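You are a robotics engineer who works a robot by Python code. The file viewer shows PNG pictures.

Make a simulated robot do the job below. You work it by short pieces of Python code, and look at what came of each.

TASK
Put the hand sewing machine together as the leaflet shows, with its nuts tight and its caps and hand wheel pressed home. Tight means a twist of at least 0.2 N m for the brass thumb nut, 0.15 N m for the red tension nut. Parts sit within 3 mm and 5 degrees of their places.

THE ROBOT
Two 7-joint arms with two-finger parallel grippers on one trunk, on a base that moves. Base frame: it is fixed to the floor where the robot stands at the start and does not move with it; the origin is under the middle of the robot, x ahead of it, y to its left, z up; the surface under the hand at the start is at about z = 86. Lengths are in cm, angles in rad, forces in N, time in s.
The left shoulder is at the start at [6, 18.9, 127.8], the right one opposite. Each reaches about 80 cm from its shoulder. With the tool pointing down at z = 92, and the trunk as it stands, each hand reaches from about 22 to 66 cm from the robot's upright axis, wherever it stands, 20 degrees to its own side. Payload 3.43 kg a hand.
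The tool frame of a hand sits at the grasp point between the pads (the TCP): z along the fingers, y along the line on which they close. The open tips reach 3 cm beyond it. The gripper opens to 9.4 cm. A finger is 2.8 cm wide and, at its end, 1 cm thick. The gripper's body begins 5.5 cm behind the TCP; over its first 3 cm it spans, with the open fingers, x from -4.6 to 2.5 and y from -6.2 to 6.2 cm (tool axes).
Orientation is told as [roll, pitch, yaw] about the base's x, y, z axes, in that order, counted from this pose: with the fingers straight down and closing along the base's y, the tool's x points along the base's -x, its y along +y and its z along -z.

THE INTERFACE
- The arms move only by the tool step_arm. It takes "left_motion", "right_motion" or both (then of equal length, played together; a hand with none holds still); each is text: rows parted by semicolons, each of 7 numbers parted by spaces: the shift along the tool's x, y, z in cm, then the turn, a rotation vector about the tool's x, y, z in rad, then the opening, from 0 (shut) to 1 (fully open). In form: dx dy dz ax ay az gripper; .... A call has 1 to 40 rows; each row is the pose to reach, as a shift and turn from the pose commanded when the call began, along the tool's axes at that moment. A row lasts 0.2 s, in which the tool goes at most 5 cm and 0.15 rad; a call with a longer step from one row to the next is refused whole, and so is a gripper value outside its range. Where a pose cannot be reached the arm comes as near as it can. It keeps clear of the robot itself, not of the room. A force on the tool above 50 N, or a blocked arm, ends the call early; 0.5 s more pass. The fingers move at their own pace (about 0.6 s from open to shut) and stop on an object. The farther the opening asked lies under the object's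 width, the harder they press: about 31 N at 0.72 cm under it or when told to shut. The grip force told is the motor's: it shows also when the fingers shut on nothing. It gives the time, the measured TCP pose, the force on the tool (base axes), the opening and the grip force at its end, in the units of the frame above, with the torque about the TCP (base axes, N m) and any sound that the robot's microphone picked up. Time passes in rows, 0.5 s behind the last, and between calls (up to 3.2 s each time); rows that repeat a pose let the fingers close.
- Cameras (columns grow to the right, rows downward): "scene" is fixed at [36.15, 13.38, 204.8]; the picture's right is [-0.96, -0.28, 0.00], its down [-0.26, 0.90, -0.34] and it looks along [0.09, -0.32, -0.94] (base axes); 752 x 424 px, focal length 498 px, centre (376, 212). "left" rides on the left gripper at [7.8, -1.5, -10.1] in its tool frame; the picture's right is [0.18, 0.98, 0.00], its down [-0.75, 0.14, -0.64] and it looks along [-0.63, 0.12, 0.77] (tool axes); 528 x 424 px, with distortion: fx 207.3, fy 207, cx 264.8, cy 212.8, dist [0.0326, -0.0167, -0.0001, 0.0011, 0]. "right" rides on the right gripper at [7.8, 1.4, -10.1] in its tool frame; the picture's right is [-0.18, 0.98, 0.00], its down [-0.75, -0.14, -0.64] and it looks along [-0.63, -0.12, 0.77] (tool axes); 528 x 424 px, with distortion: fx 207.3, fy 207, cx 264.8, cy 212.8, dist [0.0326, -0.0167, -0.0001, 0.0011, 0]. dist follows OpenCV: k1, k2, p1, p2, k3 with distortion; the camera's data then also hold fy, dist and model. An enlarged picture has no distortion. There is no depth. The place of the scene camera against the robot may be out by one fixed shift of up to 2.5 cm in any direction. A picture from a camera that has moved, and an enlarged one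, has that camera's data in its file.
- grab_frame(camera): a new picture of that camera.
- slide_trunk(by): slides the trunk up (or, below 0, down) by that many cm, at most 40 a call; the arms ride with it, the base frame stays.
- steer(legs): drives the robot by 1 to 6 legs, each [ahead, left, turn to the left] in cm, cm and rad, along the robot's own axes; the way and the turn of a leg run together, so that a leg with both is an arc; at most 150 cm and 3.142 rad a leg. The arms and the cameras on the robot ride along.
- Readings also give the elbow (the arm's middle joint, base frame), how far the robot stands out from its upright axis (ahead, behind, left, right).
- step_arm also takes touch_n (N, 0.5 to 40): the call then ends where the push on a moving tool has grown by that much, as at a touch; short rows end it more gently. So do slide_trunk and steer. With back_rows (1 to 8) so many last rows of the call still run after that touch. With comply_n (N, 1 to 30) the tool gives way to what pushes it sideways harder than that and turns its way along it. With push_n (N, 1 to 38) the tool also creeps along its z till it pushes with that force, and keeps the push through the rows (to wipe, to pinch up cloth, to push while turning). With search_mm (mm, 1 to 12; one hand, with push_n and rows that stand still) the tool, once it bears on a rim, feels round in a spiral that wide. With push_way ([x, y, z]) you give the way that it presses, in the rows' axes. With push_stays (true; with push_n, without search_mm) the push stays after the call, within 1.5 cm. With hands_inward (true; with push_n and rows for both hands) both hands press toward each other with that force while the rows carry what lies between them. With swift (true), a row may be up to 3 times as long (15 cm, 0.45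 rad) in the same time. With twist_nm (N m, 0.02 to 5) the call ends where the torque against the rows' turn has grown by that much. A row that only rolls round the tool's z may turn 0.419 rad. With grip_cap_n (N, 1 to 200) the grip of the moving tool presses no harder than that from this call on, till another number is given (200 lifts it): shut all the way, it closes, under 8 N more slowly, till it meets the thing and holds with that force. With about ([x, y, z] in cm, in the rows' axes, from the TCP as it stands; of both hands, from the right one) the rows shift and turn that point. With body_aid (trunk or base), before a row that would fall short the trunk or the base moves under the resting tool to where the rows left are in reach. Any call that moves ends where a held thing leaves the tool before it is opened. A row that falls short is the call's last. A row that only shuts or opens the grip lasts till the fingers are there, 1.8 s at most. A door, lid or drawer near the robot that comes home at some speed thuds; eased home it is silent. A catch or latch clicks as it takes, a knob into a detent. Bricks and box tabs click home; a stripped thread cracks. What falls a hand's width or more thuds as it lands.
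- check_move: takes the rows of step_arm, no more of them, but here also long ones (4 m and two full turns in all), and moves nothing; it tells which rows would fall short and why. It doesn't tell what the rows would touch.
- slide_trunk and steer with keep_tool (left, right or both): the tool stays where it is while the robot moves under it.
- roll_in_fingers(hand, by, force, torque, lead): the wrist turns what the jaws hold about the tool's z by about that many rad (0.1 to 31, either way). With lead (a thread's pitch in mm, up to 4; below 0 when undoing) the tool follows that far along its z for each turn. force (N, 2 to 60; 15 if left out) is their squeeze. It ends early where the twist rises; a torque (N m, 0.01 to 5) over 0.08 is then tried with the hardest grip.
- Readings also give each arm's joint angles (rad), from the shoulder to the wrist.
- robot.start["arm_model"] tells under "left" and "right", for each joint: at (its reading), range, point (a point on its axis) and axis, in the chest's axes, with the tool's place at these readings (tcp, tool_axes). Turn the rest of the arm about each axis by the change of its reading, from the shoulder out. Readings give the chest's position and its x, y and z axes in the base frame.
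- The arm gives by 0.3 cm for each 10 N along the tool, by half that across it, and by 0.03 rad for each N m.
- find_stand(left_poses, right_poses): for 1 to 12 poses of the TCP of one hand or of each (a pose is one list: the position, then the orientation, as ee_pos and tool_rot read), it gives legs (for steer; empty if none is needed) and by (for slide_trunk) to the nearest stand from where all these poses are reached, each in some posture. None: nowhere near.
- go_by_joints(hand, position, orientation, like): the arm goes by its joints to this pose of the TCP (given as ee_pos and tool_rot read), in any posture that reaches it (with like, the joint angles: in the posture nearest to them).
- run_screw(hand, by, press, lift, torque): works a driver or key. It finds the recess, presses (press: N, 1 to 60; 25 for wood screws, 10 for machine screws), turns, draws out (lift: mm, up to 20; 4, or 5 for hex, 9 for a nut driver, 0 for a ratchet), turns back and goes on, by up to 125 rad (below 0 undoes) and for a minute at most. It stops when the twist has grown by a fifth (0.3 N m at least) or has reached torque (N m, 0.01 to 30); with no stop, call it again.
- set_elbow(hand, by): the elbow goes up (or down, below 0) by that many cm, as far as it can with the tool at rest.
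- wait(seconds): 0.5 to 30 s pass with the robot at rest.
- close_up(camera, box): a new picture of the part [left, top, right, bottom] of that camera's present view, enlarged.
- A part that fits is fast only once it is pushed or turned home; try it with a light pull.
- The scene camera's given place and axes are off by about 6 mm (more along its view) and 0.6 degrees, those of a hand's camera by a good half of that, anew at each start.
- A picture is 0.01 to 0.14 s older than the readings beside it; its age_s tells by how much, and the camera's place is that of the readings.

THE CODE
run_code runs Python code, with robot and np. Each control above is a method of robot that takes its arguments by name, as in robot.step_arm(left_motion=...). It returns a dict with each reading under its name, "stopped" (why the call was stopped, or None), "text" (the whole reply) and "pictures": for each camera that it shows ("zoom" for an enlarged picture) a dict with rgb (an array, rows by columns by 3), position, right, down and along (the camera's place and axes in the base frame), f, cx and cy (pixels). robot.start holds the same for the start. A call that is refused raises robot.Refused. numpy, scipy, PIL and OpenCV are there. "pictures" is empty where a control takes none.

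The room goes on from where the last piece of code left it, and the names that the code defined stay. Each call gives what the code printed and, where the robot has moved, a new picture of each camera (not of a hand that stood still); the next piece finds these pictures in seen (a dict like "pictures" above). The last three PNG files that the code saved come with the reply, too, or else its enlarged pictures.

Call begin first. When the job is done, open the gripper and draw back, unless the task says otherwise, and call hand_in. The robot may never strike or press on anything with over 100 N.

Request:
begin()

```text
The code runs in /workdir/runs/start0.
time_s: 0.0
left_ee_pos: [47.04, 23.13, 112.98]
left_tool_rot: [0.001, 0.0, 0.0]
left_ft_force: [-0.4, -1.2, 0.2]
left_moment: [-0.01, 0.04, -0.04]
left_gripper_width: 9.41
left_grip_force: 0.0
left_joint angles: [0.105, 0.543, 0.14, 1.747, 0.0, 0.712, -0.105]
left_elbow: [26.93, 20.74, 151.37]
right_ee_pos: [23.82, -49.96, 117.95]
right_tool_rot: [0.0, 0.001, 0.0]
right_ft_force: [-0.1, 1.0, -0.3]
right_moment: [0.02, -0.01, 0.04]
right_gripper_width: 9.4
right_grip_force: 0.0
right_joint angles: [1.051, 0.349, 0.061, 1.991, 0.0, 0.74, -1.051]
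right_elbow: [13.28, -31.74, 155.91]
trunk travel left (down, up): [-85.0, 14.0]
robot x, y, heading: [-0.05, 0.47, 0.003]
stands out: [51.6, 23.0, 29.4, 56.1]
chest position: [0.04, 0.0, 127.82]
chest axes: [[1.0, 0.0, -0.0006], [0.0, 1.0, 0.0004], [0.0006, -0.0004, 1.0]]
at 0 s; pictures: scene, right, left
```

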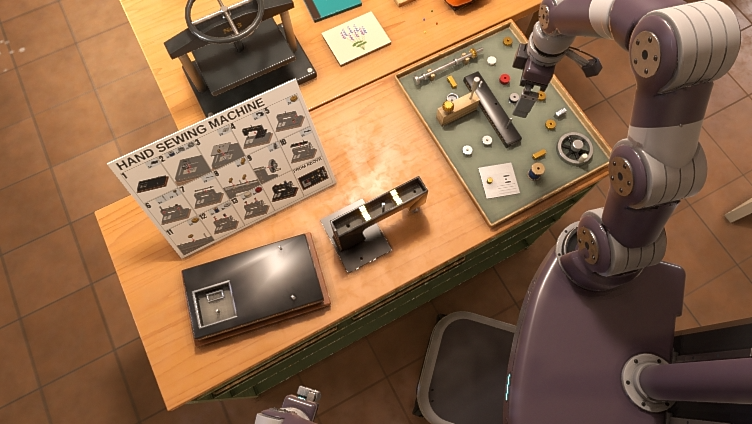

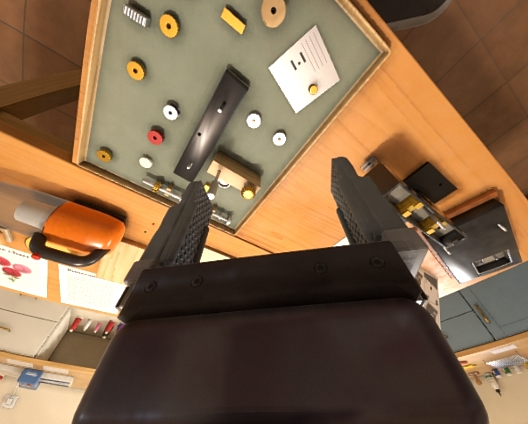

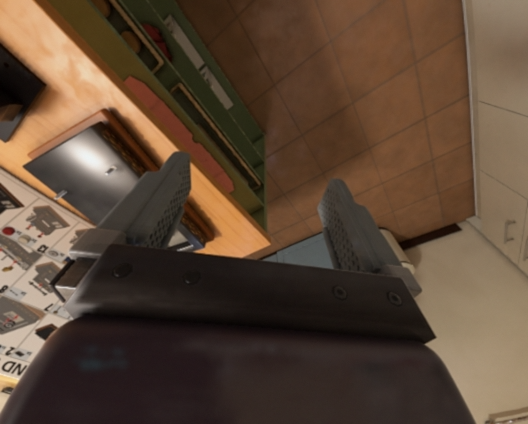

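```python
from PIL import Image
import os
def sv(p,name):
    Image.fromarray(p['rgb'] if isinstance(p,dict) else p).save(name)
r=robot.close_up(camera='scene',box=[100,70,345,265])
print(r['text']); print({k:v for k,v in r['pictures']['zoom'].items() if k!='rgb'}, r['pictures']['zoom']['rgb'].shape)
sv(r['pictures']['zoom'],'leaf.png')
r=robot.close_up(camera='scene',box=[390,10,620,230]); sv(r['pictures']['zoom'],'tray.png')
r=robot.close_up(camera='scene',box=[170,160,440,355]); sv(r['pictures']['zoom'],'base.png')
print(robot.start.keys()); print(robot.start['arm_model'])
```

```text
2.17 times; it has an f, cx and cy of its own
{'position': array([ 36.15,  13.38, 204.8 ]), 'right': array([-0.9605, -0.2781,  0.    ]), 'down': array([-0.2619,  0.9046, -0.3363]), 'along': array([ 0.0935, -0.323 , -0.9418]), 'f': 1083.5, 'cx': 709.8, 'cy': 308.8, 'age_s': 0.093} (424, 752, 3)
dict_keys(['stopped', 'text', 'time_s', 'left_ee_pos', 'left_tool_rot', 'left_ft_force', 'left_moment', 'left_gripper_width', 'left_grip_force', 'left_joint angles', 'left_elbow', 'right_ee_pos', 'right_tool_rot', 'right_ft_force', 'right_moment', 'right_gripper_width', 'right_grip_force', 'right_joint angles', 'right_elbow', 'trunk travel left (down, up)', 'robot x, y, heading', 'stands out', 'chest position', 'chest axes', 'pictures', 'arm_model'])
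{'left': {'at': [0.10542, 0.54262, 0.13945, 1.74742, -0.00035, 0.71192, -0.10507], 'range': [[-2.25147, 2.25147], [-0.31416, 2.70526], [-0.45379, 1.65806], [0.03491, 2.56563], [-2.86234, 2.86234], [-2.00713, 0.95993], [-3.00197, 3.00197]], 'point': [[5.93, 18.93, -10.09], [5.92, 18.93, -0.09], [14.07, 19.8, 13.51], [26.69, 21.14, 23.65], [34.93, 22.0, 19.37], [46.89, 23.26, 5.45], [46.89, 23.26, -1.55]], 'axis': [[-0.0006, 0.0004, 1.0], [-0.1052, 0.9945, -0.0004], [-0.1052, 0.9945, -0.0004], [-0.1052, 0.9945, -0.0004], [-0.6501, -0.0684, 0.7567], [-0.1049, 0.9945, -0.0002], [-0.0007, 0.0001, 1.0]], 'slides': [False, False, False, False, False, False, False], 'tcp': [46.9, 23.26, -15.05], 'tool_axes': [[-1.0, 0.0, -0.0007], [0.0, 1.0, -0.0001], [0.0007, -0.0001, -1.0]]}, 'right': {'at': [1.04999, 0.34819, 0.06109, 1.9916, 0.0, 0.74072, -1.04999], 'range': [[-2.25147, 2.25147], [-0.31416, 2.70526], [-0.45379, 1.65806], [0.03491, 2.56563], [-2.86234, 2.86234], [-2.00713, 0.95993], [-3.00197, 3.00197]], 'point': [[5.93, -18.84, -10.08], [5.92, -18.84, -0.08], [8.61, -23.53, 14.85], [13.33, -31.77, 28.04], [17.51, -39.05, 24.0], [23.69, -49.82, 10.43], [23.7, -49.83, 3.43]], 'axis': [[0.0006, -0.0004, -1.0], [0.8674, 0.4976, 0.0003], [0.8674, 0.4976, 0.0003], [0.8674, 0.4976, 0.0003], [0.3362, -0.5856, -0.7376], [0.8674, 0.4976, 0.0003], [0.0005, -0.0003, -1.0]], 'slides': [False, False, False, False, False, False, False], 'tcp': [23.7, -49.83, -10.07], 'tool_axes': [[-1.0, -0.0001, -0.0005], [-0.0001, 1.0, -0.0003], [0.0005, -0.0003, -1.0]]}}
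at 0 s; pictures: leaf.png, tray.png, base.png
```

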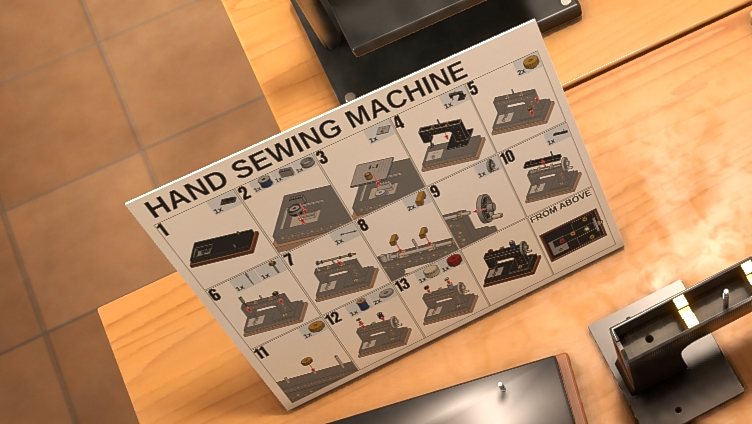

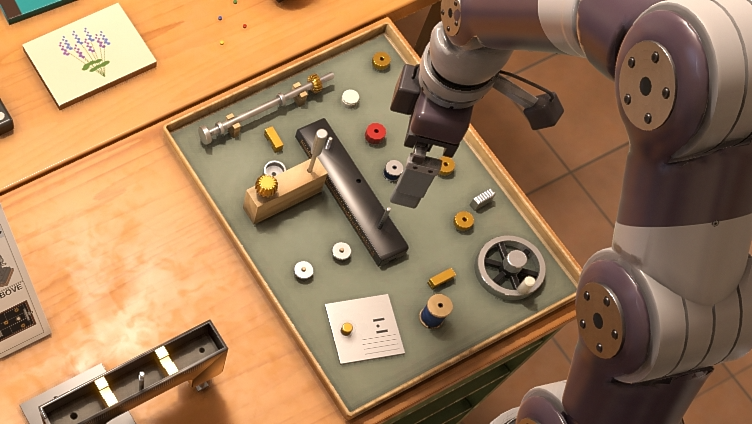

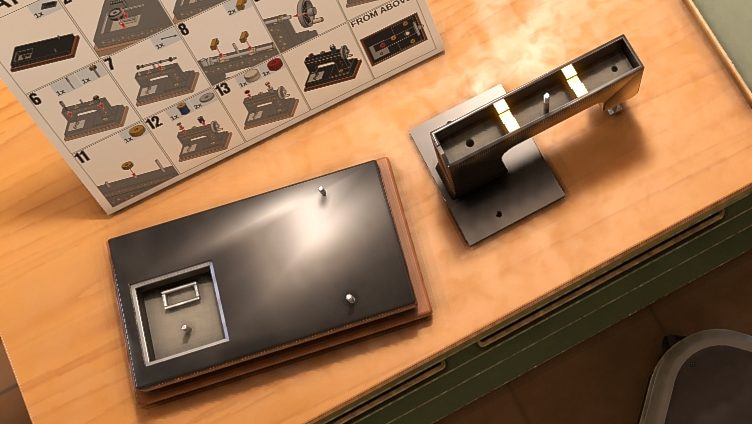

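```python
import cv2
def zoom(cam,box,name=None):
    r=robot.close_up(camera=cam,box=[int(b) for b in box]); p=r['pictures']['zoom']
    if name: sv(p,name)
    return p
zoom('scene',[115,135,240,205],'a.png')
zoom('scene',[195,95,320,165],'b.png')
zoom('scene',[145,190,270,260],'c.png')
```

```text
at 0 s; pictures: a.png, b.png, c.png
```

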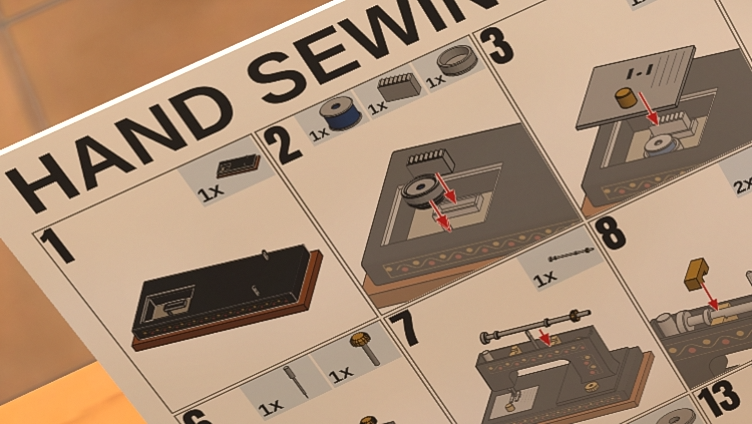

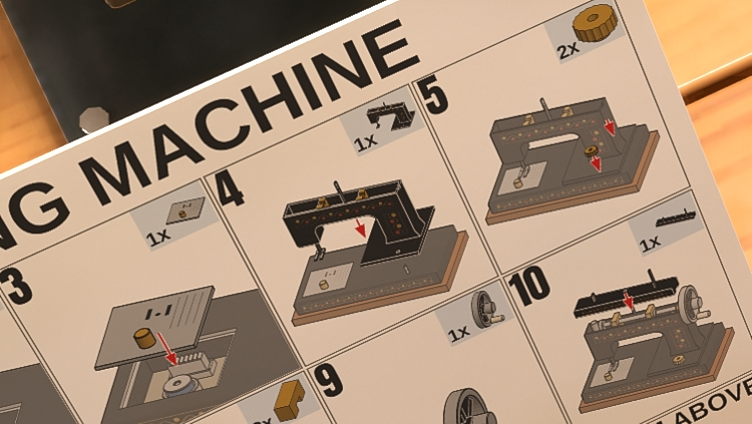

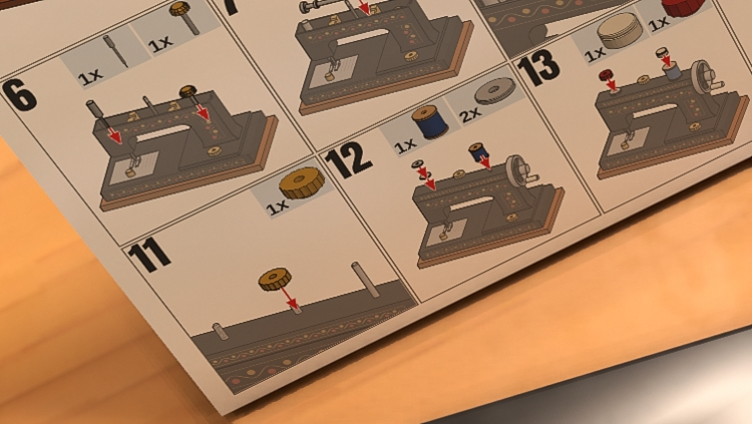

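```python
zoom('scene',[210,145,335,215],'a.png')
zoom('scene',[210,165,293,212],'b.png')
zoom('scene',[260,160,343,207],'c.png')
```

```text
at 0 s; pictures: a.png, b.png, c.png
```

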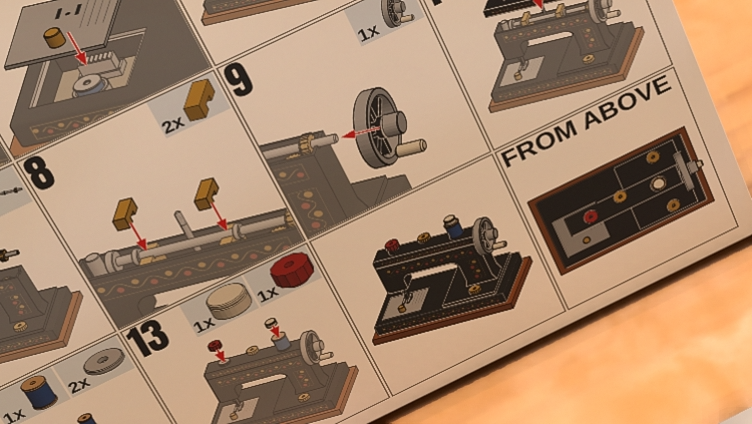

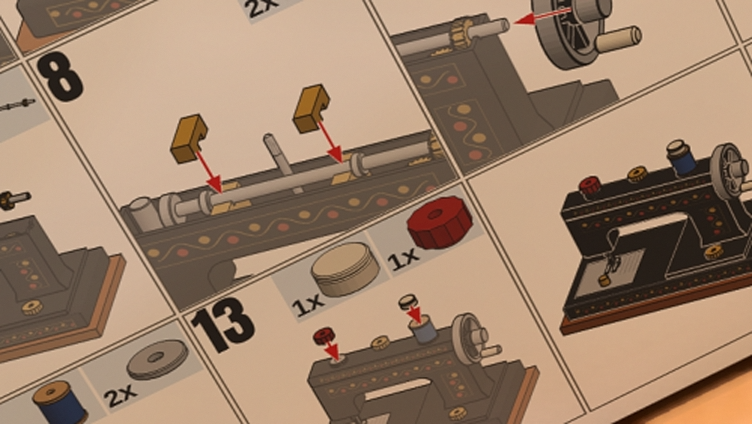

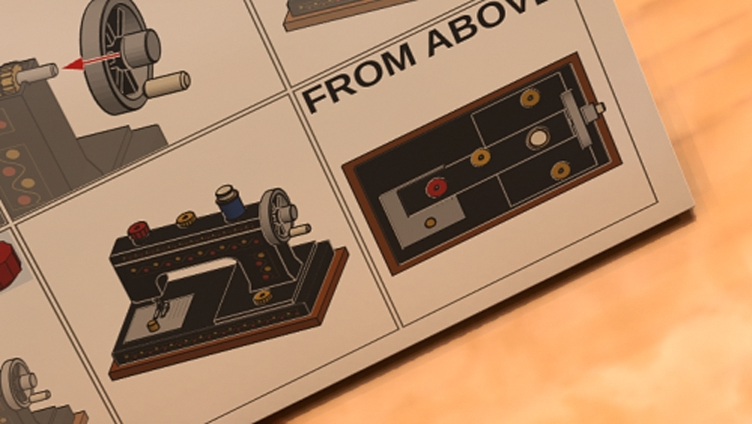

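```python
zoom('scene',[400,35,525,105],'a.png')
zoom('scene',[425,85,550,155],'b.png')
zoom('scene',[470,125,605,205],'c.png')
```

```text
at 0 s; pictures: a.png, b.png, c.png
```

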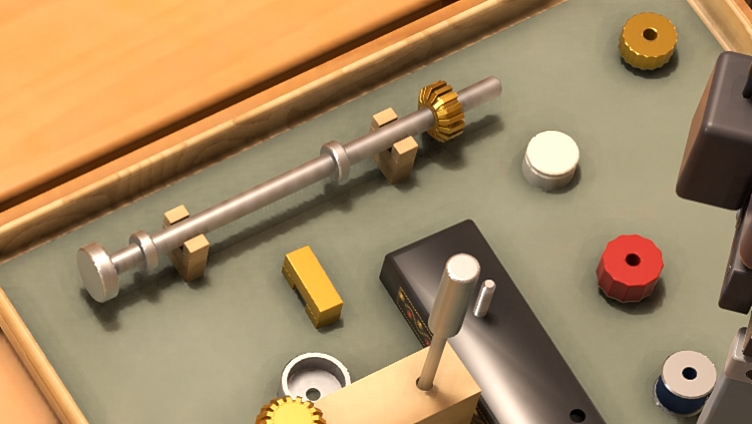

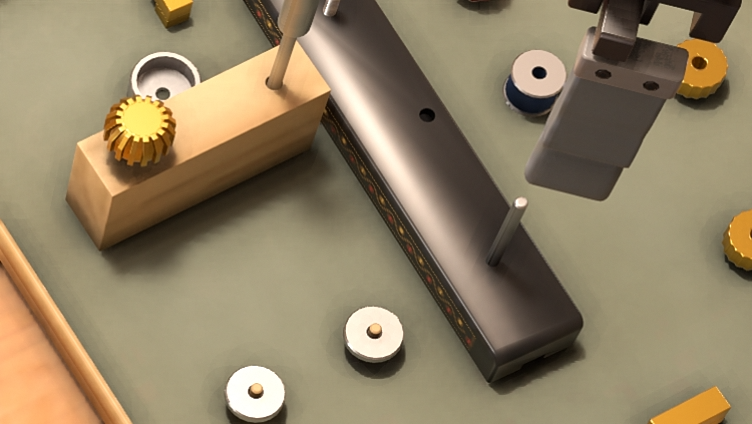

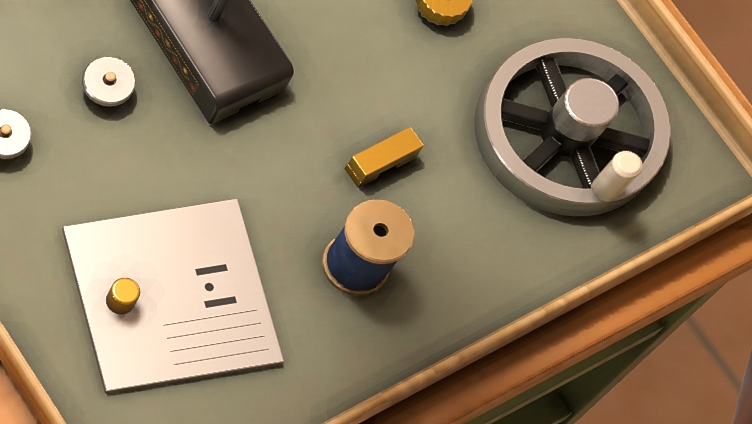

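```python
from scipy.spatial.transform import Rotation as Rot
np.set_printoptions(precision=3,suppress=True,linewidth=160)
def ray(p,u,v):
    if p.get('dist') is not None and np.any(p['dist']):
        K=np.array([[p['f'],0,p['cx']],[0,p.get('fy',p['f']),p['cy']],[0,0,1.]])
        x,y=cv2.undistortPoints(np.array([[[u,v]]],float),K,np.array(p['dist'],float))[0,0]
    else:
        x,y=(u-p['cx'])/p['f'],(v-p['cy'])/p.get('fy',p['f'])
    d=x*np.array(p['right'])+y*np.array(p['down'])+np.array(p['along'])
    return np.array(p['position'],float),d/np.linalg.norm(d)
def onz(p,u,v,z):
    o,d=ray(p,u,v); return o+d*(z-o[2])/d[2]
S0=robot.start['pictures']['scene']
print({k:v for k,v in robot.start['pictures']['right'].items() if k!='rgb'})
for n,(u,v,z) in dict(tab_fl=(168,410,86),tab_fr=(610,175,86),tab_bl=(95,212,86),tab_br=(540,10,86),base1=(182,270,90),base2=(308,234,90),base3=(324,301,90),base4=(193,340,90),
   frame=(362,240,86),frame_top1=(331,221,100),frame_top2=(425,180,100),tray1=(396,74,88),tray2=(511,18,88),tray3=(612,160,88),tray4=(491,224,88),leaf1=(181,259,86),leaf2=(334,183,86),wheel=(574,150,88),plate=(499,181,87)).items():
    print(n,onz(S0,u,v,z))
print(robot.start['text'])
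```

```text
{'position': array([ 16.14, -48.46, 127.94]), 'right': array([0.183, 0.983, 0.001]), 'down': array([ 0.754, -0.141,  0.641]), 'along': array([ 0.63 , -0.117, -0.768]), 'f': 207.3, 'cx': 264.8, 'cy': 212.8, 'fy': 207.0, 'dist': array([ 0.033, -0.017, -0.   ,  0.001,  0.   ]), 'model': 'radial', 'age_s': 0.029}
tab_fl [79.273 30.229 86.   ]
tab_fr [ -7.66  -54.099  86.   ]
tab_bl [116.268  -7.582  86.   ]
tab_br [  18.975 -101.845   86.   ]
base1 [87.288  0.573 90.   ]
base2 [ 61.712 -16.034  90.   ]
base3 [52.989 -1.792 90.   ]
base4 [78.463 14.664 90.   ]
frame [ 49.229 -19.31   86.   ]
frame_top1 [ 55.555 -17.749 100.   ]
frame_top2 [ 37.957 -33.136 100.   ]
tray1 [ 53.695 -67.089  88.   ]
tray2 [ 26.822 -94.728  88.   ]
tray3 [ -6.885 -57.355  88.   ]
tray4 [ 19.615 -31.549  88.   ]
leaf1 [90.414 -2.344 86.   ]
leaf2 [ 60.587 -31.991  86.   ]
wheel [  2.981 -57.489  88.   ]
plate [ 19.866 -43.919  87.   ]
time_s: 0.0
left_ee_pos: [47.04, 23.13, 112.98]
left_tool_rot: [0.001, 0.0, 0.0]
left_ft_force: [-0.4, -1.2, 0.2]
left_moment: [-0.01, 0.04, -0.04]
left_gripper_width: 9.41
left_grip_force: 0.0
left_joint angles: [0.105, 0.543, 0.14, 1.747, 0.0, 0.712, -0.105]
left_elbow: [26.93, 20.74, 151.37]
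right_ee_pos: [23.82, -49.96, 117.95]
right_tool_rot: [0.0, 0.001, 0.0]
right_ft_force: [-0.1, 1.0, -0.3]
right_moment: [0.02, -0.01, 0.04]
right_gripper_width: 9.4
right_grip_force: 0.0
right_joint angles: [1.051, 0.349, 0.061, 1.991, 0.0, 0.74, -1.051]
right_elbow: [13.28, -31.74, 155.91]
trunk travel left (down, up): [-85.0, 14.0]
robot x, y, heading: [-0.05, 0.47, 0.003]
stands out: [51.6, 23.0, 29.4, 56.1]
chest position: [0.04, 0.0, 127.82]
chest axes: [[1.0, 0.0, -0.0006], [0.0, 1.0, 0.0004], [0.0006, -0.0004, 1.0]]
at 0 s; pictures: none, as the robot has not moved
```

```python
import time, pickle
R0=np.diag([-1.,1,-1])
def rpy2R(r): return Rot.from_euler('xyz',r).as_matrix()@R0
def R2rpy(R): return Rot.from_matrix(R@R0).as_euler('xyz')
ST={'last':robot.start}
GR={'left':1.0,'right':1.0}
def upd(r):
    if 'left_ee_pos' in r: ST['last']=r
    return r
def pose(h):
    r=ST['last']; return np.array(r[h+'_ee_pos'],float),rpy2R(r[h+'_tool_rot'])
def fmt(rows): return '; '.join(' '.join('%.4f'%x for x in row) for row in rows)
def rows_to(h,p=None,R=None,g=None,vs=4.0,vr=0.13,nmin=1):
    p0,Rc=pose(h)
    if p is None: p=p0
    if R is None: R=Rc
    d=Rc.T@(np.array(p,float)-p0); w=Rot.from_matrix(Rc.T@R).as_rotvec()
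    n=max(nmin,int(np.ceil(np.linalg.norm(d)/vs)),int(np.ceil(np.linalg.norm(w)/vr)))
    g=GR[h] if g is None else g
    return [list(d*(i+1)/n)+list(w*(i+1)/n)+[g] for i in range(n)]
r=upd(robot.step_arm(left_motion=fmt(rows_to('left',[44,23,122]))))
print(r['text'])
print(r['pictures'].keys())
```

```text
time_s: 1.7
left_ee_pos: [43.89, 23.02, 121.89]
left_tool_rot: [0.003, 0.0, 0.0]
left_ft_force: [0.2, -0.9, -0.1]
left_moment: [0.02, -0.01, 0.02]
left_gripper_width: 9.41
left_grip_force: 0.1
left_joint angles: [0.11, 0.33, 0.073, 1.826, 0.0, 0.913, -0.11]
left_elbow: [20.59, 20.55, 156.01]
right_ee_pos: [23.82, -49.96, 117.94]
right_tool_rot: [0.0, 0.002, 0.0]
right_ft_force: [0.2, 0.0, -1.7]
right_moment: [-0.01, -0.03, 0.0]
right_gripper_width: 9.4
right_grip_force: 0.0
right_joint angles: [1.049, 0.349, 0.061, 1.991, 0.0, 0.742, -1.049]
right_elbow: [13.28, -31.74, 155.91]
left joints allow a turn about the tool's z of: [2.793, -2.967]
trunk travel left (down, up): [-85.0, 14.0]
robot x, y, heading: [-0.05, 0.47, 0.003]
stands out: [48.5, 23.0, 29.2, 56.1]
chest position: [0.03, 0.0, 127.82]
chest axes: [[1.0, 0.0, -0.0006], [0.0, 1.0, 0.0004], [0.0006, -0.0004, 1.0]]
dict_keys([])
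at 2 s; pictures: scene, left
```

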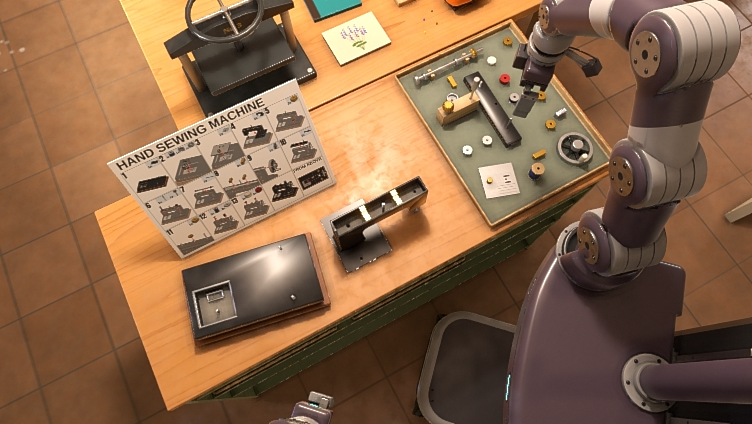

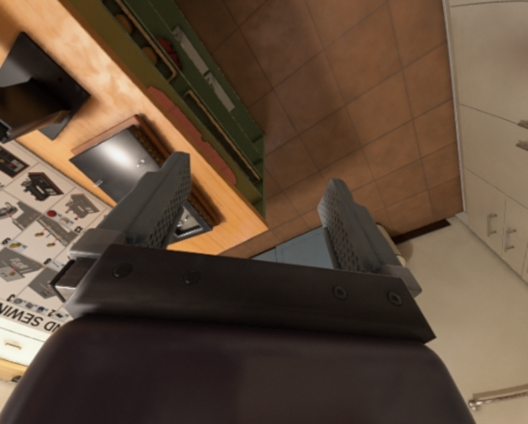

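```python
r=upd(robot.steer(legs=[[0,0,-0.80]],keep_tool='right'))
print(r['text'])
```

```text
time_s: 8.4
left_ee_pos: [47.1, -15.68, 121.77]
left_tool_rot: [0.0, 0.003, -0.802]
left_ft_force: [-0.5, 0.4, 0.4]
left_moment: [-0.01, 0.0, -0.06]
left_gripper_width: 9.41
left_grip_force: 0.1
left_joint angles: [0.11, 0.33, 0.073, 1.826, -0.002, 0.913, -0.108]
left_elbow: [29.11, -0.59, 156.14]
right_ee_pos: [23.85, -50.05, 117.8]
right_tool_rot: [0.001, 0.004, -0.008]
right_ft_force: [-0.3, 0.6, 0.3]
right_moment: [-0.02, 0.01, 0.01]
right_gripper_width: 9.4
right_grip_force: 0.1
right_joint angles: [-0.024, 0.658, 0.0, 1.515, -0.002, 0.97, -0.768]
right_elbow: [6.41, -33.01, 150.87]
trunk travel left (down, up): [-85.0, 14.0]
robot x, y, heading: [0.24, -0.4, -0.804]
stands out: [58.0, 24.6, 29.3, 25.6]
chest position: [0.05, -0.04, 127.82]
chest axes: [[0.6957, -0.7183, -0.001], [0.7183, 0.6957, 0.0], [0.0007, -0.0007, 1.0]]
at 8 s; pictures: scene, left
```

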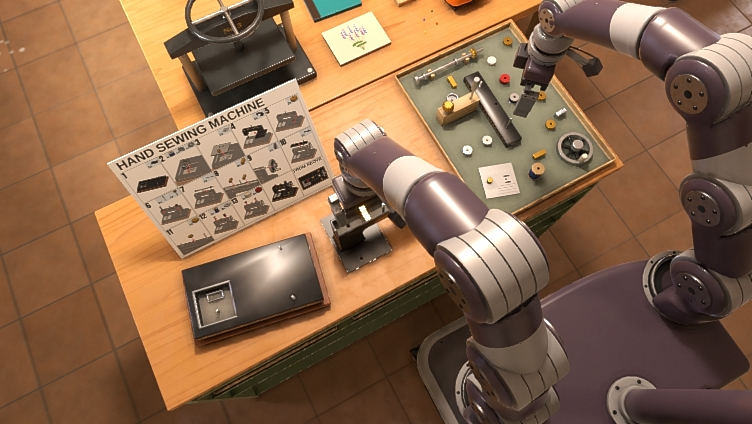

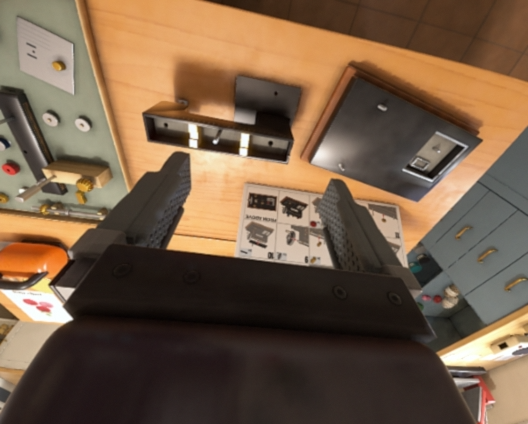

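```python
lib=r'''
import numpy as np, cv2, pickle, time
from PIL import Image
from scipy.spatial.transform import Rotation as Rot
from scipy.optimize import least_squares
TH=-0.80
RT=Rot.from_euler('z',TH).as_matrix()   # table frame -> world
R0=np.diag([-1.,1,-1])
def A(*a): return np.array(a[0] if len(a)==1 else a,float)
def Rz(a): return Rot.from_euler('z',a).as_matrix()
def Ry(a): return Rot.from_euler('y',a).as_matrix()
def Rx(a): return Rot.from_euler('x',a).as_matrix()
def RD(yaw=0,pitch=0,roll=0): return Rz(yaw)@Ry(pitch)@Rx(roll)@R0
def ypr(R): return Rot.from_matrix(R@R0).as_euler('xyz')[::-1]
def pose(h,r=None):
    r=r or ST['last']
    return RT.T@A(r[h+'_ee_pos']), RT.T@Rot.from_euler('xyz',r[h+'_tool_rot']).as_matrix()@R0
def wpose(p,R): return list(RT@A(p)), list(Rot.from_matrix(RT@R@R0).as_euler('xyz'))
def force(h,r=None):
    r=r or ST['last']; return RT.T@A(r[h+'_ft_force']), RT.T@A(r[h+'_moment'])
def show(h,tag=''):
    r=ST['last']; p,R=pose(h); F,M=force(h)
    print(tag,h[0].upper(),'p',p.round(2),'ypr',ypr(R).round(3),'w',r[h+'_gripper_width'],'gf',r[h+'_grip_force'],'F',F.round(1),'M',M.round(2),('STOP: '+str(r['stopped'])) if r.get('stopped') else '')
KNOWN=('time_s','left_','right_','trunk travel','robot x','stands out','chest ','left joints allow','right joints allow')
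def extra(r):
    for l in r['text'].split('\n'):
        if not l.startswith(KNOWN) and l.strip(): print('   >',l)
def upd(r):
    if 'left_ee_pos' in r: ST['last']=r
    extra(r)
    return r
def fmt(rows): return '; '.join(' '.join('%.4f'%x for x in row) for row in rows)
def rows_to(h,p=None,R=None,g=None,vs=3.0,vr=0.12,nmin=1):
    p0,Rc=pose(h)
    d=np.zeros(3) if p is None else Rc.T@(A(p)-p0)
    w=np.zeros(3) if R is None else Rot.from_matrix(Rc.T@R).as_rotvec()
    n=max(nmin,int(np.ceil(np.linalg.norm(d)/vs)),int(np.ceil(np.linalg.norm(w)/vr)))
    g=GR[h] if g is None else g
    return [list(d*(i+1)/n)+list(w*(i+1)/n)+[g] for i in range(n)]
def step(h,rows,**kw):
    GR[h]=rows[-1][6]
    return upd(robot.step_arm(**{h+'_motion':fmt(rows)},**kw))
def chk(h,p=None,R=None):
    return robot.check_move(**{h+'_motion':fmt(rows_to(h,p,R,vs=5,vr=0.2))})['text']
class Stop(Exception): pass
def mv(h,p=None,R=None,g=None,vs=3.0,vr=0.12,hold=0,quiet=False,ok=False,**kw):
    rows=rows_to(h,p,R,g,vs,vr)
    while len(rows)+hold>40:
        r=step(h,rows[:30],**kw)
        if r['stopped']: show(h); raise Stop(r['stopped'])
        rows=rows_to(h,p,R,g,vs,vr)
    r=step(h,rows+[rows[-1]]*hold,**kw)
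    if not quiet or r['stopped']: show(h)
    if r['stopped'] and not ok and not kw: raise Stop(r['stopped'])
    if p is not None and not kw and not ok and np.linalg.norm(pose(h)[0]-A(p))>1.0:
        show(h); raise Stop('fell short')
    return r
def rel(h,d,**kw): return mv(h,pose(h)[0]+A(d),**kw)
# ---- cameras
CAL=globals().get('CAL',{c:np.zeros(6) for c in('left','right','scene')})
class Pic:
    def __init__(s,cam,d):
        s.cam=cam; s.rgb=d['rgb']; s.f=d['f']; s.fy=d.get('fy') or d['f']; s.cx=d['cx']; s.cy=d['cy']
        s.dist=None if d.get('dist') is None else A(d['dist'])
        M=np.stack([d['right'],d['down'],d['along']],1).astype(float); U,_,V=np.linalg.svd(M)
        s.R0=RT.T@U@V; s.p0=RT.T@A(d['position'])
        s.tool={h:pose(h) for h in('left','right')}
    def ext(s,cal=None):
        c=CAL[s.cam] if cal is None else cal
        return s.p0+s.R0@c[:3], s.R0@Rot.from_rotvec(c[3:6]).as_matrix()
    def proj(s,P,cal=None):
        o,R=s.ext(cal); q=(A(P)-o)@R; x=q[...,0]/q[...,2]; y=q[...,1]/q[...,2]
        if s.dist is not None:
            k1,k2,p1,p2,k3=s.dist; r2=np.minimum(x*x+y*y,3.2); k=1+k1*r2+k2*r2*r2+k3*r2**3
            x,y=x*k+2*p1*x*y+p2*(r2+2*x*x), y*k+p1*(r2+2*y*y)+2*p2*x*y
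        return np.stack([s.f*x+s.cx,s.fy*y+s.cy],-1)
    def ray(s,u,v):
        x,y=(u-s.cx)/s.f,(v-s.cy)/s.fy
        if s.dist is not None:
            x,y=cv2.undistortPoints(A([[[x,y]]]),np.eye(3),s.dist)[0,0]
        o,R=s.ext(); d=R@A(x,y,1); return o,d/np.linalg.norm(d)
    def onz(s,u,v,z):
        o,d=s.ray(u,v); return o+d*(z-o[2])/d[2]
    def onplane(s,u,v,P,n):
        o,d=s.ray(u,v); return o+d*np.dot(A(P)-o,n)/np.dot(d,n)
def snap(cam):
    r=robot.grab_frame(camera=cam); return Pic(cam,r['pictures'][cam])
def zoom(cam,box):
    r=robot.close_up(camera=cam,box=[int(round(b)) for b in box]); return Pic(cam,r['pictures']['zoom'])
def zat(cam,P,k=6,base=None):
    b=base or snap(cam); u,v=b.proj(P); H,W=b.rgb.shape[:2]; w,h=W/k/2,H/k/2
    u=np.clip(u,w,W-w); v=np.clip(v,h,H-h)
    return zoom(cam,[u-w,v-h,u+w,v+h])
def sv(p,name):
    a=p.rgb if hasattr(p,'rgb') else (p['rgb'] if isinstance(p,dict) else p)
    Image.fromarray(np.ascontiguousarray(a)).save(name)
def tile(ims,cols=2):
    ims=[i.rgb if hasattr(i,'rgb') else i for i in ims]
    H=max(i.shape[0] for i in ims); W=max(i.shape[1] for i in ims); cols=min(cols,len(ims)); n=-(-len(ims)//cols)
    o=np.zeros((n*H,cols*W,3),np.uint8)
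    for k,i in enumerate(ims): o[(k//cols)*H:(k//cols)*H+i.shape[0],(k%cols)*W:(k%cols)*W+i.shape[1]]=i
    return o
def tri(obs):
    M=np.zeros((3,3)); b=np.zeros(3); rs=[]
    for p,(u,v) in obs:
        o,d=p.ray(u,v); Q=np.eye(3)-np.outer(d,d); M+=Q; b+=Q@o; rs.append((o,Q))
    X=np.linalg.solve(M,b); return X,A([np.linalg.norm(Q@(X-o)) for o,Q in rs])
def gam(a,g): return (255*(a/255.)**g).astype(np.uint8)
def rect(p,c,half,n=400,grid=1.0,g=1.0):
    """top view on plane z=c[2]; up=+x, left=+y"""
    t=(np.arange(n)-(n-1)/2)*2*half/n
    X=c[0]-t[:,None]+0*t[None]; Y=c[1]-t[None]+0*t[:,None]
    uv=p.proj(np.stack([X,Y,X*0+c[2]],-1)).astype(np.float32)
    im=cv2.remap(p.rgb,uv[...,0],uv[...,1],cv2.INTER_CUBIC)
    if g!=1: im=gam(im,g)
    if grid:
        s=n/2/half; ov=im.copy()
        for x in np.arange(np.ceil((c[0]-half)/grid),(c[0]+half)/grid)*grid:
            r=int(round((n-1)/2-(x-c[0])*s)); cv2.line(ov,(0,r),(n,r),(0,255,255),1); cv2.putText(im,'%g'%round(x,2),(1,r-2),0,0.38,(0,255,0),1); cv2.putText(ov,'%g'%round(x,2),(1,r-2),0,0.38,(0,255,0),1)
        for y in np.arange(np.ceil((c[1]-half)/grid),(c[1]+half)/grid)*grid:
            q=int(round((n-1)/2-(y-c[1])*s)); cv2.line(ov,(q,0),(q,n),(0,255,255),1); cv2.putText(im,'%g'%round(y,2),(q+2,n-3),0,0.38,(0,255,0),1); cv2.putText(ov,'%g'%round(y,2),(q+2,n-3),0,0.38,(0,255,0),1)
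        im=cv2.addWeighted(im,0.7,ov,0.3,0)
    return im
'''
open('lib.py','w').write(lib); exec(lib)
show('left');show('right')
mv('right',[52,-25,112],RD(0))
p=snap('right'); z1=zoom('right',[100,0,430,265]); sv(z1,'a.png'); print({k:v for k,v in z1.__dict__.items() if k not in('rgb','tool')},z1.rgb.shape, p.R0,p.p0)
```

```text
L p [ 44.06  22.86 121.77] ypr [-0.002  0.003 -0.   ] w 9.41 gf 0.1 F [-0.6 -0.1  0.4] M [-0.01 -0.01 -0.06] 
 R p [ 52.52 -17.76 117.8 ] ypr [0.792 0.004 0.001] w 9.4 gf 0.1 F [-0.6  0.2  0.3] M [-0.02 -0.01  0.01] 
 R p [ 51.68 -24.97 111.87] ypr [0. 0. 0.] w 9.4 gf 0.1 F [ 0.1 -0.1  0.4] M [-0.01  0.02 -0.02] 
{'cam': 'right', 'f': 333.7, 'fy': 333.7, 'cx': 264.7, 'cy': 340.8, 'dist': None, 'R0': array([[ 0.182,  0.753,  0.632],
       [ 0.983, -0.14 , -0.116],
       [ 0.001,  0.643, -0.766]]), 'p0': array([ 44.053, -23.45 , 121.87 ])} (425, 528, 3) [[ 0.182  0.753  0.632]
 [ 0.983 -0.14  -0.116]
 [ 0.001  0.643 -0.766]] [ 44.053 -23.45  121.87 ]
at 11 s; pictures: scene, right, a.png
```

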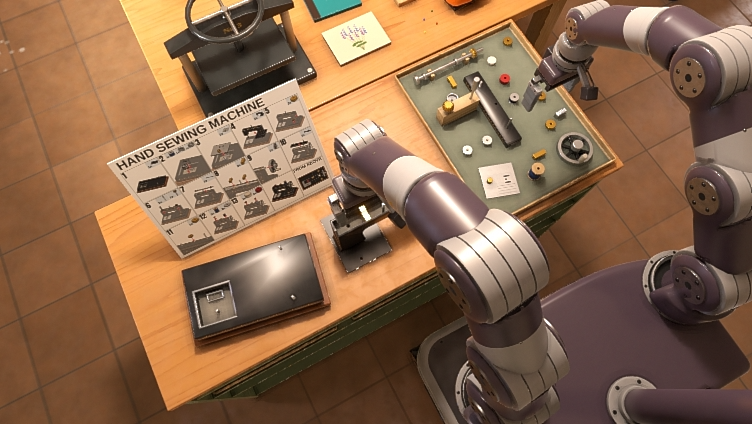

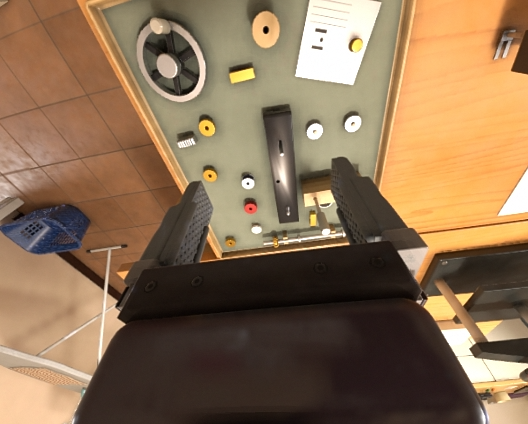

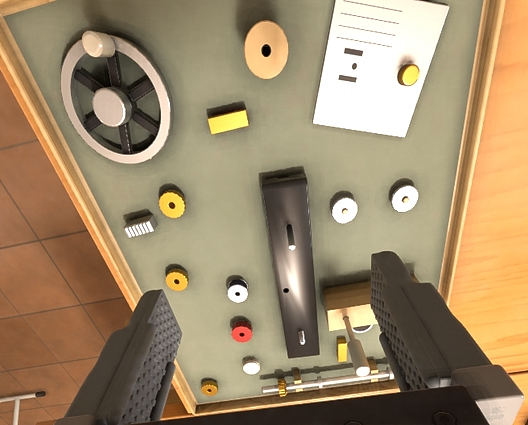

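```python
mv('right',[45,-22,120],RD(0))
r=upd(robot.steer(legs=[[0,42,0]])); show('left');show('right'); print(r['robot x, y, heading'],RT.T@A(r['chest position']))
S=snap('scene')
```

```text
R p [ 45.   -22.09 120.15] ypr [0. 0. 0.] w 9.4 gf 0.1 F [0.8 0.4 0. ] M [-0.01 -0.01  0.01] 
 L p [ 43.84  64.99 121.85] ypr [ 0.002  0.002 -0.001] w 9.41 gf 0.0 F [-0.8  0.3  0.7] M [0. 0. 0.] 
 R p [ 45.02  19.89 120.14] ypr [ 0.005 -0.002 -0.001] w 9.4 gf 0.1 F [0.1 0.2 0. ] M [-0.04  0.01  0.02] 
[30.32, 28.98, -0.796] [  0.052  41.993 127.98 ]
at 16 s; pictures: scene, right, left
```

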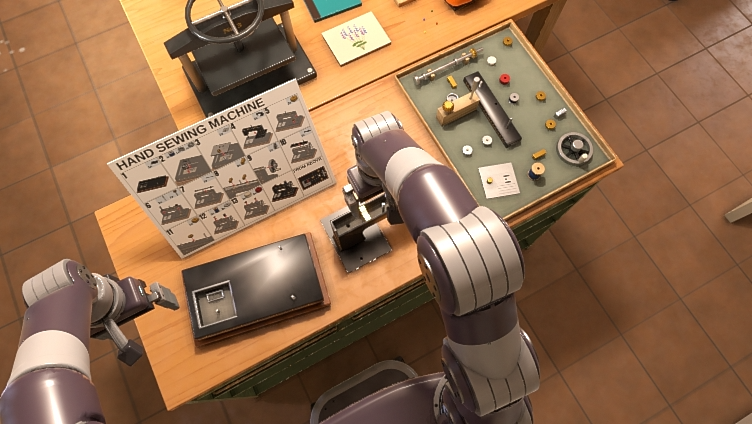

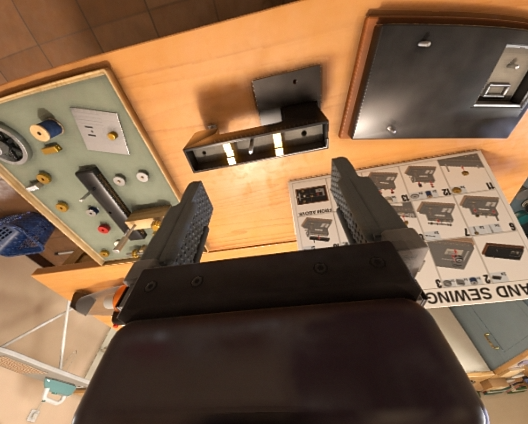

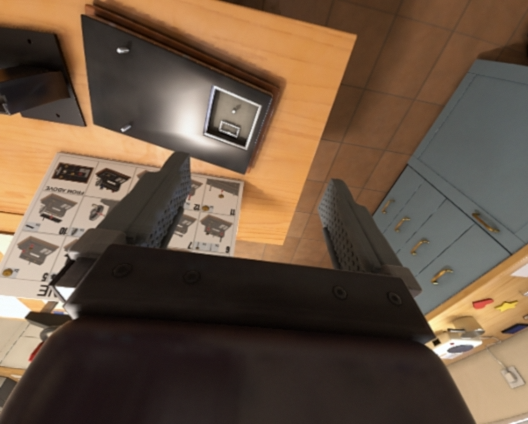

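```python
bl=S.onz(181,259,86); br=S.onz(334,183,86)
tl=S.onplane(108,162,bl,[0,1,0]); tr=S.onplane(297,79,br,[0,1,0]); print(bl,br,tl,tr)
print(chk('right',[52,36,110],RD(0,-0.8)))
mv('right',[52,36,112],RD(0,-0.8))
```

```text
[64.678 63.229 86.   ] [65.165 21.174 86.   ] [ 80.574  63.229 111.566] [ 76.974  21.174 116.638]
every row is in reach
 R p [ 51.84  36.17 112.01] ypr [-0.002 -0.789 -0.006] w 9.4 gf 0.0 F [-1.3  0.3 -0.9] M [ 0.   -0.03  0.01]
at 17 s; pictures: scene, right
```

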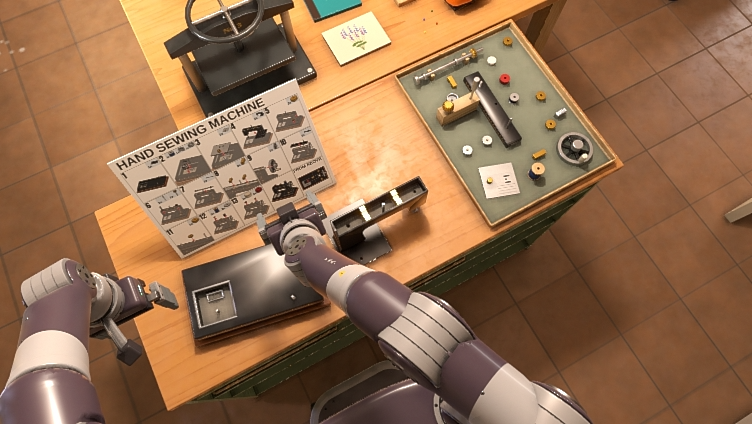

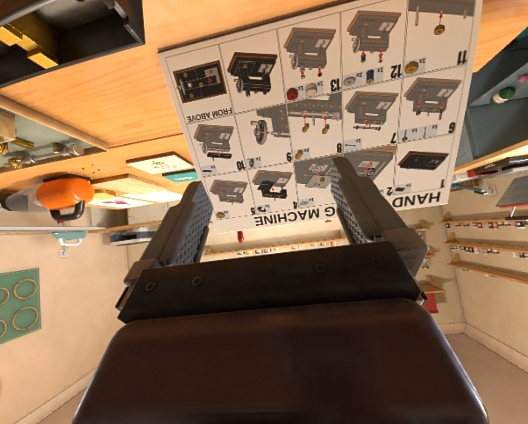

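```python
p=snap('right')
br_,e1=tri([(p,(160,52)),(S,(334,183))]); tr_,e2=tri([(p,(217,231)),(S,(297,79))]); tl_,e3=tri([(p,(446,205)),(S,(108,162))])
print(br_,tr_,tl_,e1,e2,e3)
ex=(tr_-tl_); Lw=np.linalg.norm(ex); ex/=Lw; ey=br_-tr_; ey-=ex*(ey@ex); Lh=np.linalg.norm(ey); ey/=Lh; print(Lw,Lh,ex,ey)
LO=tl_
mv('right',[55,42,111],RD(0,-1.1))
def lrect(p,x0,y0,x1,y1,s):
    X,Y=np.meshgrid(np.arange(x0,x1,1/s),np.arange(y0,y1,1/s))
    uv=p.proj(LO+X[...,None]*ex+Y[...,None]*ey).astype(np.float32)
    return cv2.remap(p.rgb,uv[...,0],uv[...,1],cv2.INTER_CUBIC)
b=snap('right')
def panel(i,s=60):
    c,r_=(i-1)%5,(i-1)//5
    x0=0.8+c*(Lw-1.6)/5-0.4; x1=x0+(Lw-1.6)/5+0.8; y0=4.0+r_*(Lh-5)/3-0.4; y1=y0+(Lh-5)/3+0.8
    uv=b.proj(A([LO+x*ex+y*ey for x in(x0,x1) for y in (y0,y1)]))
    z=zoom('right',[max(uv[:,0].min(),0),max(uv[:,1].min(),0),min(uv[:,0].max(),528),min(uv[:,1].max(),424)])
    return gam(lrect(z,x0,y0,x1,y1,s),0.8)
sv(tile([panel(2),panel(3)],2),'a.png'); sv(tile([panel(8),panel(9)],2),'b.png'); sv(tile([panel(14),panel(15)],2),'c.png')
```

```text
[65.963 21.44  84.962] [ 80.616  21.258 111.953] [ 79.223  63.339 112.905] [0.524 0.524] [0.908 0.908] [0.651 0.651]
42.11486849677318 30.712222120848068 [ 0.033 -0.999 -0.023] [-0.477  0.004 -0.879]
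 R p [ 55.13  41.96 111.17] ypr [-0.004 -1.11   0.014] w 9.4 gf 0.0 F [0.6 0.3 0.4] M [ 0.02 -0.01  0.  ]
at 19 s; pictures: scene, right, a.png, b.png, c.png
```

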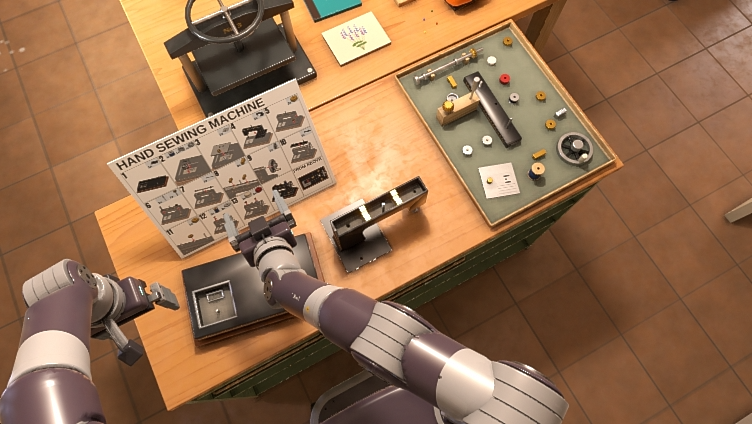

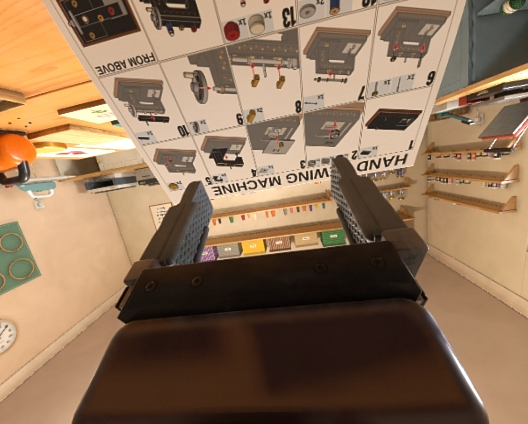

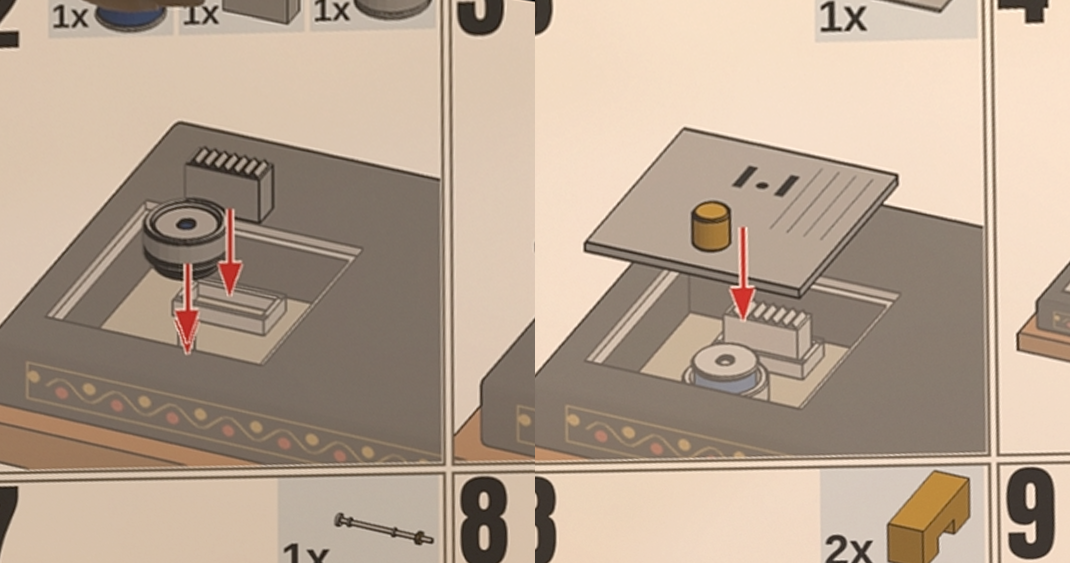

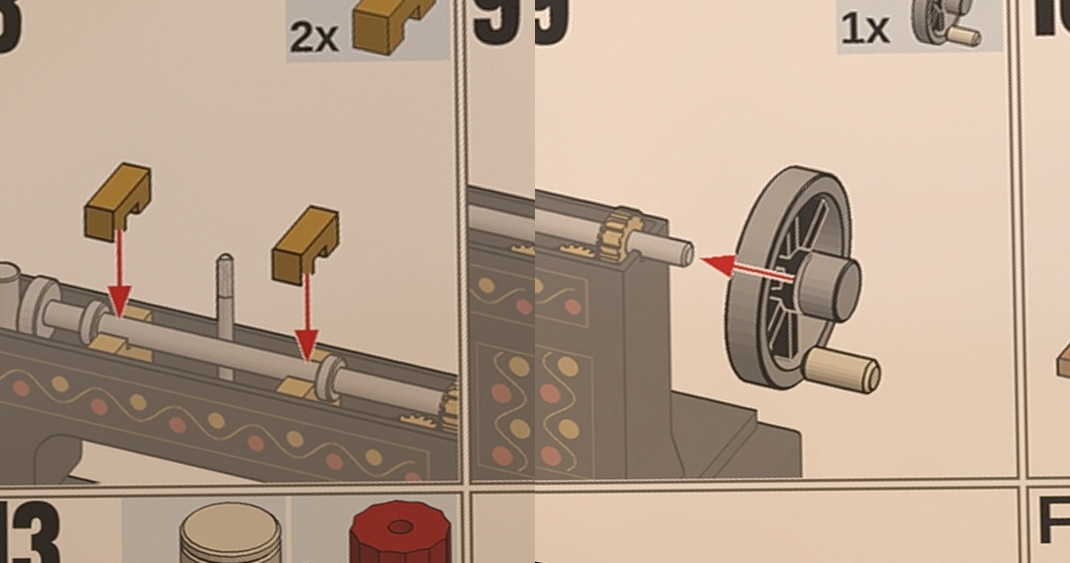

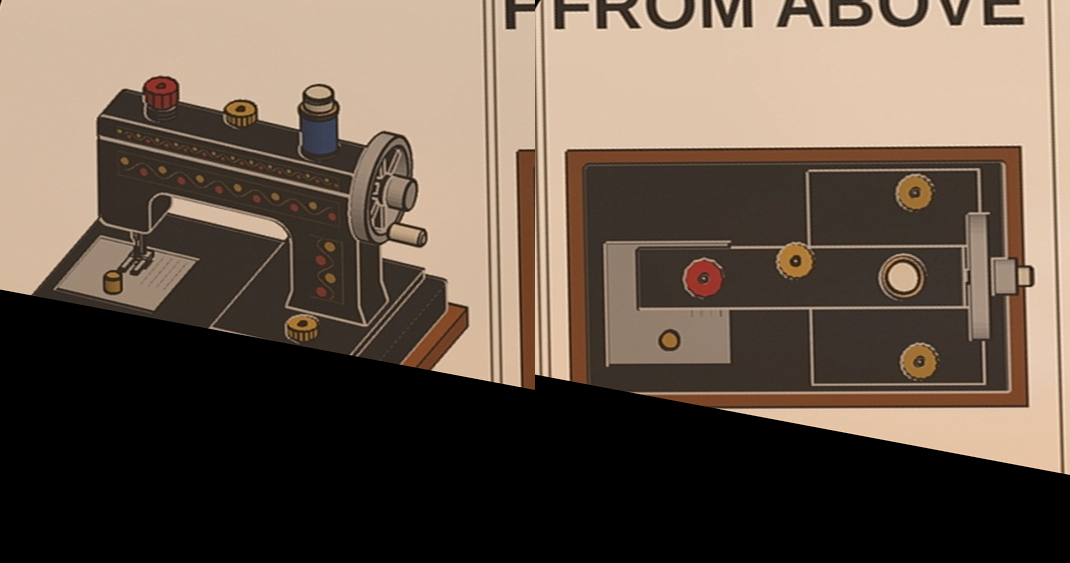

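```python
LC=A(72.6,42.3,99.0)
def lookpose(C,a,e,rho,L):
    R=Rz(a)@Ry(-(np.pi/2-e))@R0@Rz(rho); return C-L*R[:,2],R
def calshots(h):
    b=snap(h); out=[]
    pts=[LO+x*ex+y*ey for x in (7,16.5,26,35) for y in (7,15,24)]
    for P in pts:
        u,v=b.proj(P); o,R=b.ext()
        if (P-o)@R[:,2]<5: continue
        if 60<u<470 and 35<v<140 or (235<u<300 and 35<v<200):
            out.append(zat(h,P,4,b))
    return b,out
CP=[(0,0.75,0,20),(0.55,0.7,0,22),(0.5,0.8,0.9,22),(0,0.8,1.3,18),(0,1.15,0.6,22),(0,1.2,-0.3,22),(0,0.8,-1.2,18),(-0.35,0.8,-0.6,20),(0.3,0.6,-0.8,26),(0.1,0.7,0.3,14)]
for c in CP:
    p_,R_=lookpose(LC+A(0,0,2),*c); print(c,p_.round(1),chk('right',p_,R_)[:150])
```

```text
(0, 0.75, 0, 20) [ 58.   42.3 114.6] every row is in reach
(0.55, 0.7, 0, 22) [ 58.3  33.5 115.2] right hand would fall short: row 2, 3 (row 2: joint 3, 5 at its end (1 is at the shoulder); short by 2.0 cm and 0.122 rad; another posture of the arm 
(0.5, 0.8, 0.9, 22) [ 59.1  35.  116.8] every row is in reach
(0, 0.8, 1.3, 18) [ 60.1  42.3 113.9] every row is in reach
(0, 1.15, 0.6, 22) [ 63.6  42.3 121.1] every row is in reach
(0, 1.2, -0.3, 22) [ 64.6  42.3 121.5] every row is in reach
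(0, 0.8, -1.2, 18) [ 60.1  42.3 113.9] every row is in reach
(-0.35, 0.8, -0.6, 20) [ 59.5  47.1 115.3] every row is in reach
(0.3, 0.6, -0.8, 26) [ 52.1  36.  115.7] right hand would fall short: row 4, 5 (row 4: joint 2, 3, 5 at its end (1 is at the shoulder); short by 0.4 cm and 0.035 rad; another posture of the a
(0.1, 0.7, 0.3, 14) [ 61.9  41.2 110. ] every row is in reach
at 19 s; pictures: scene
```

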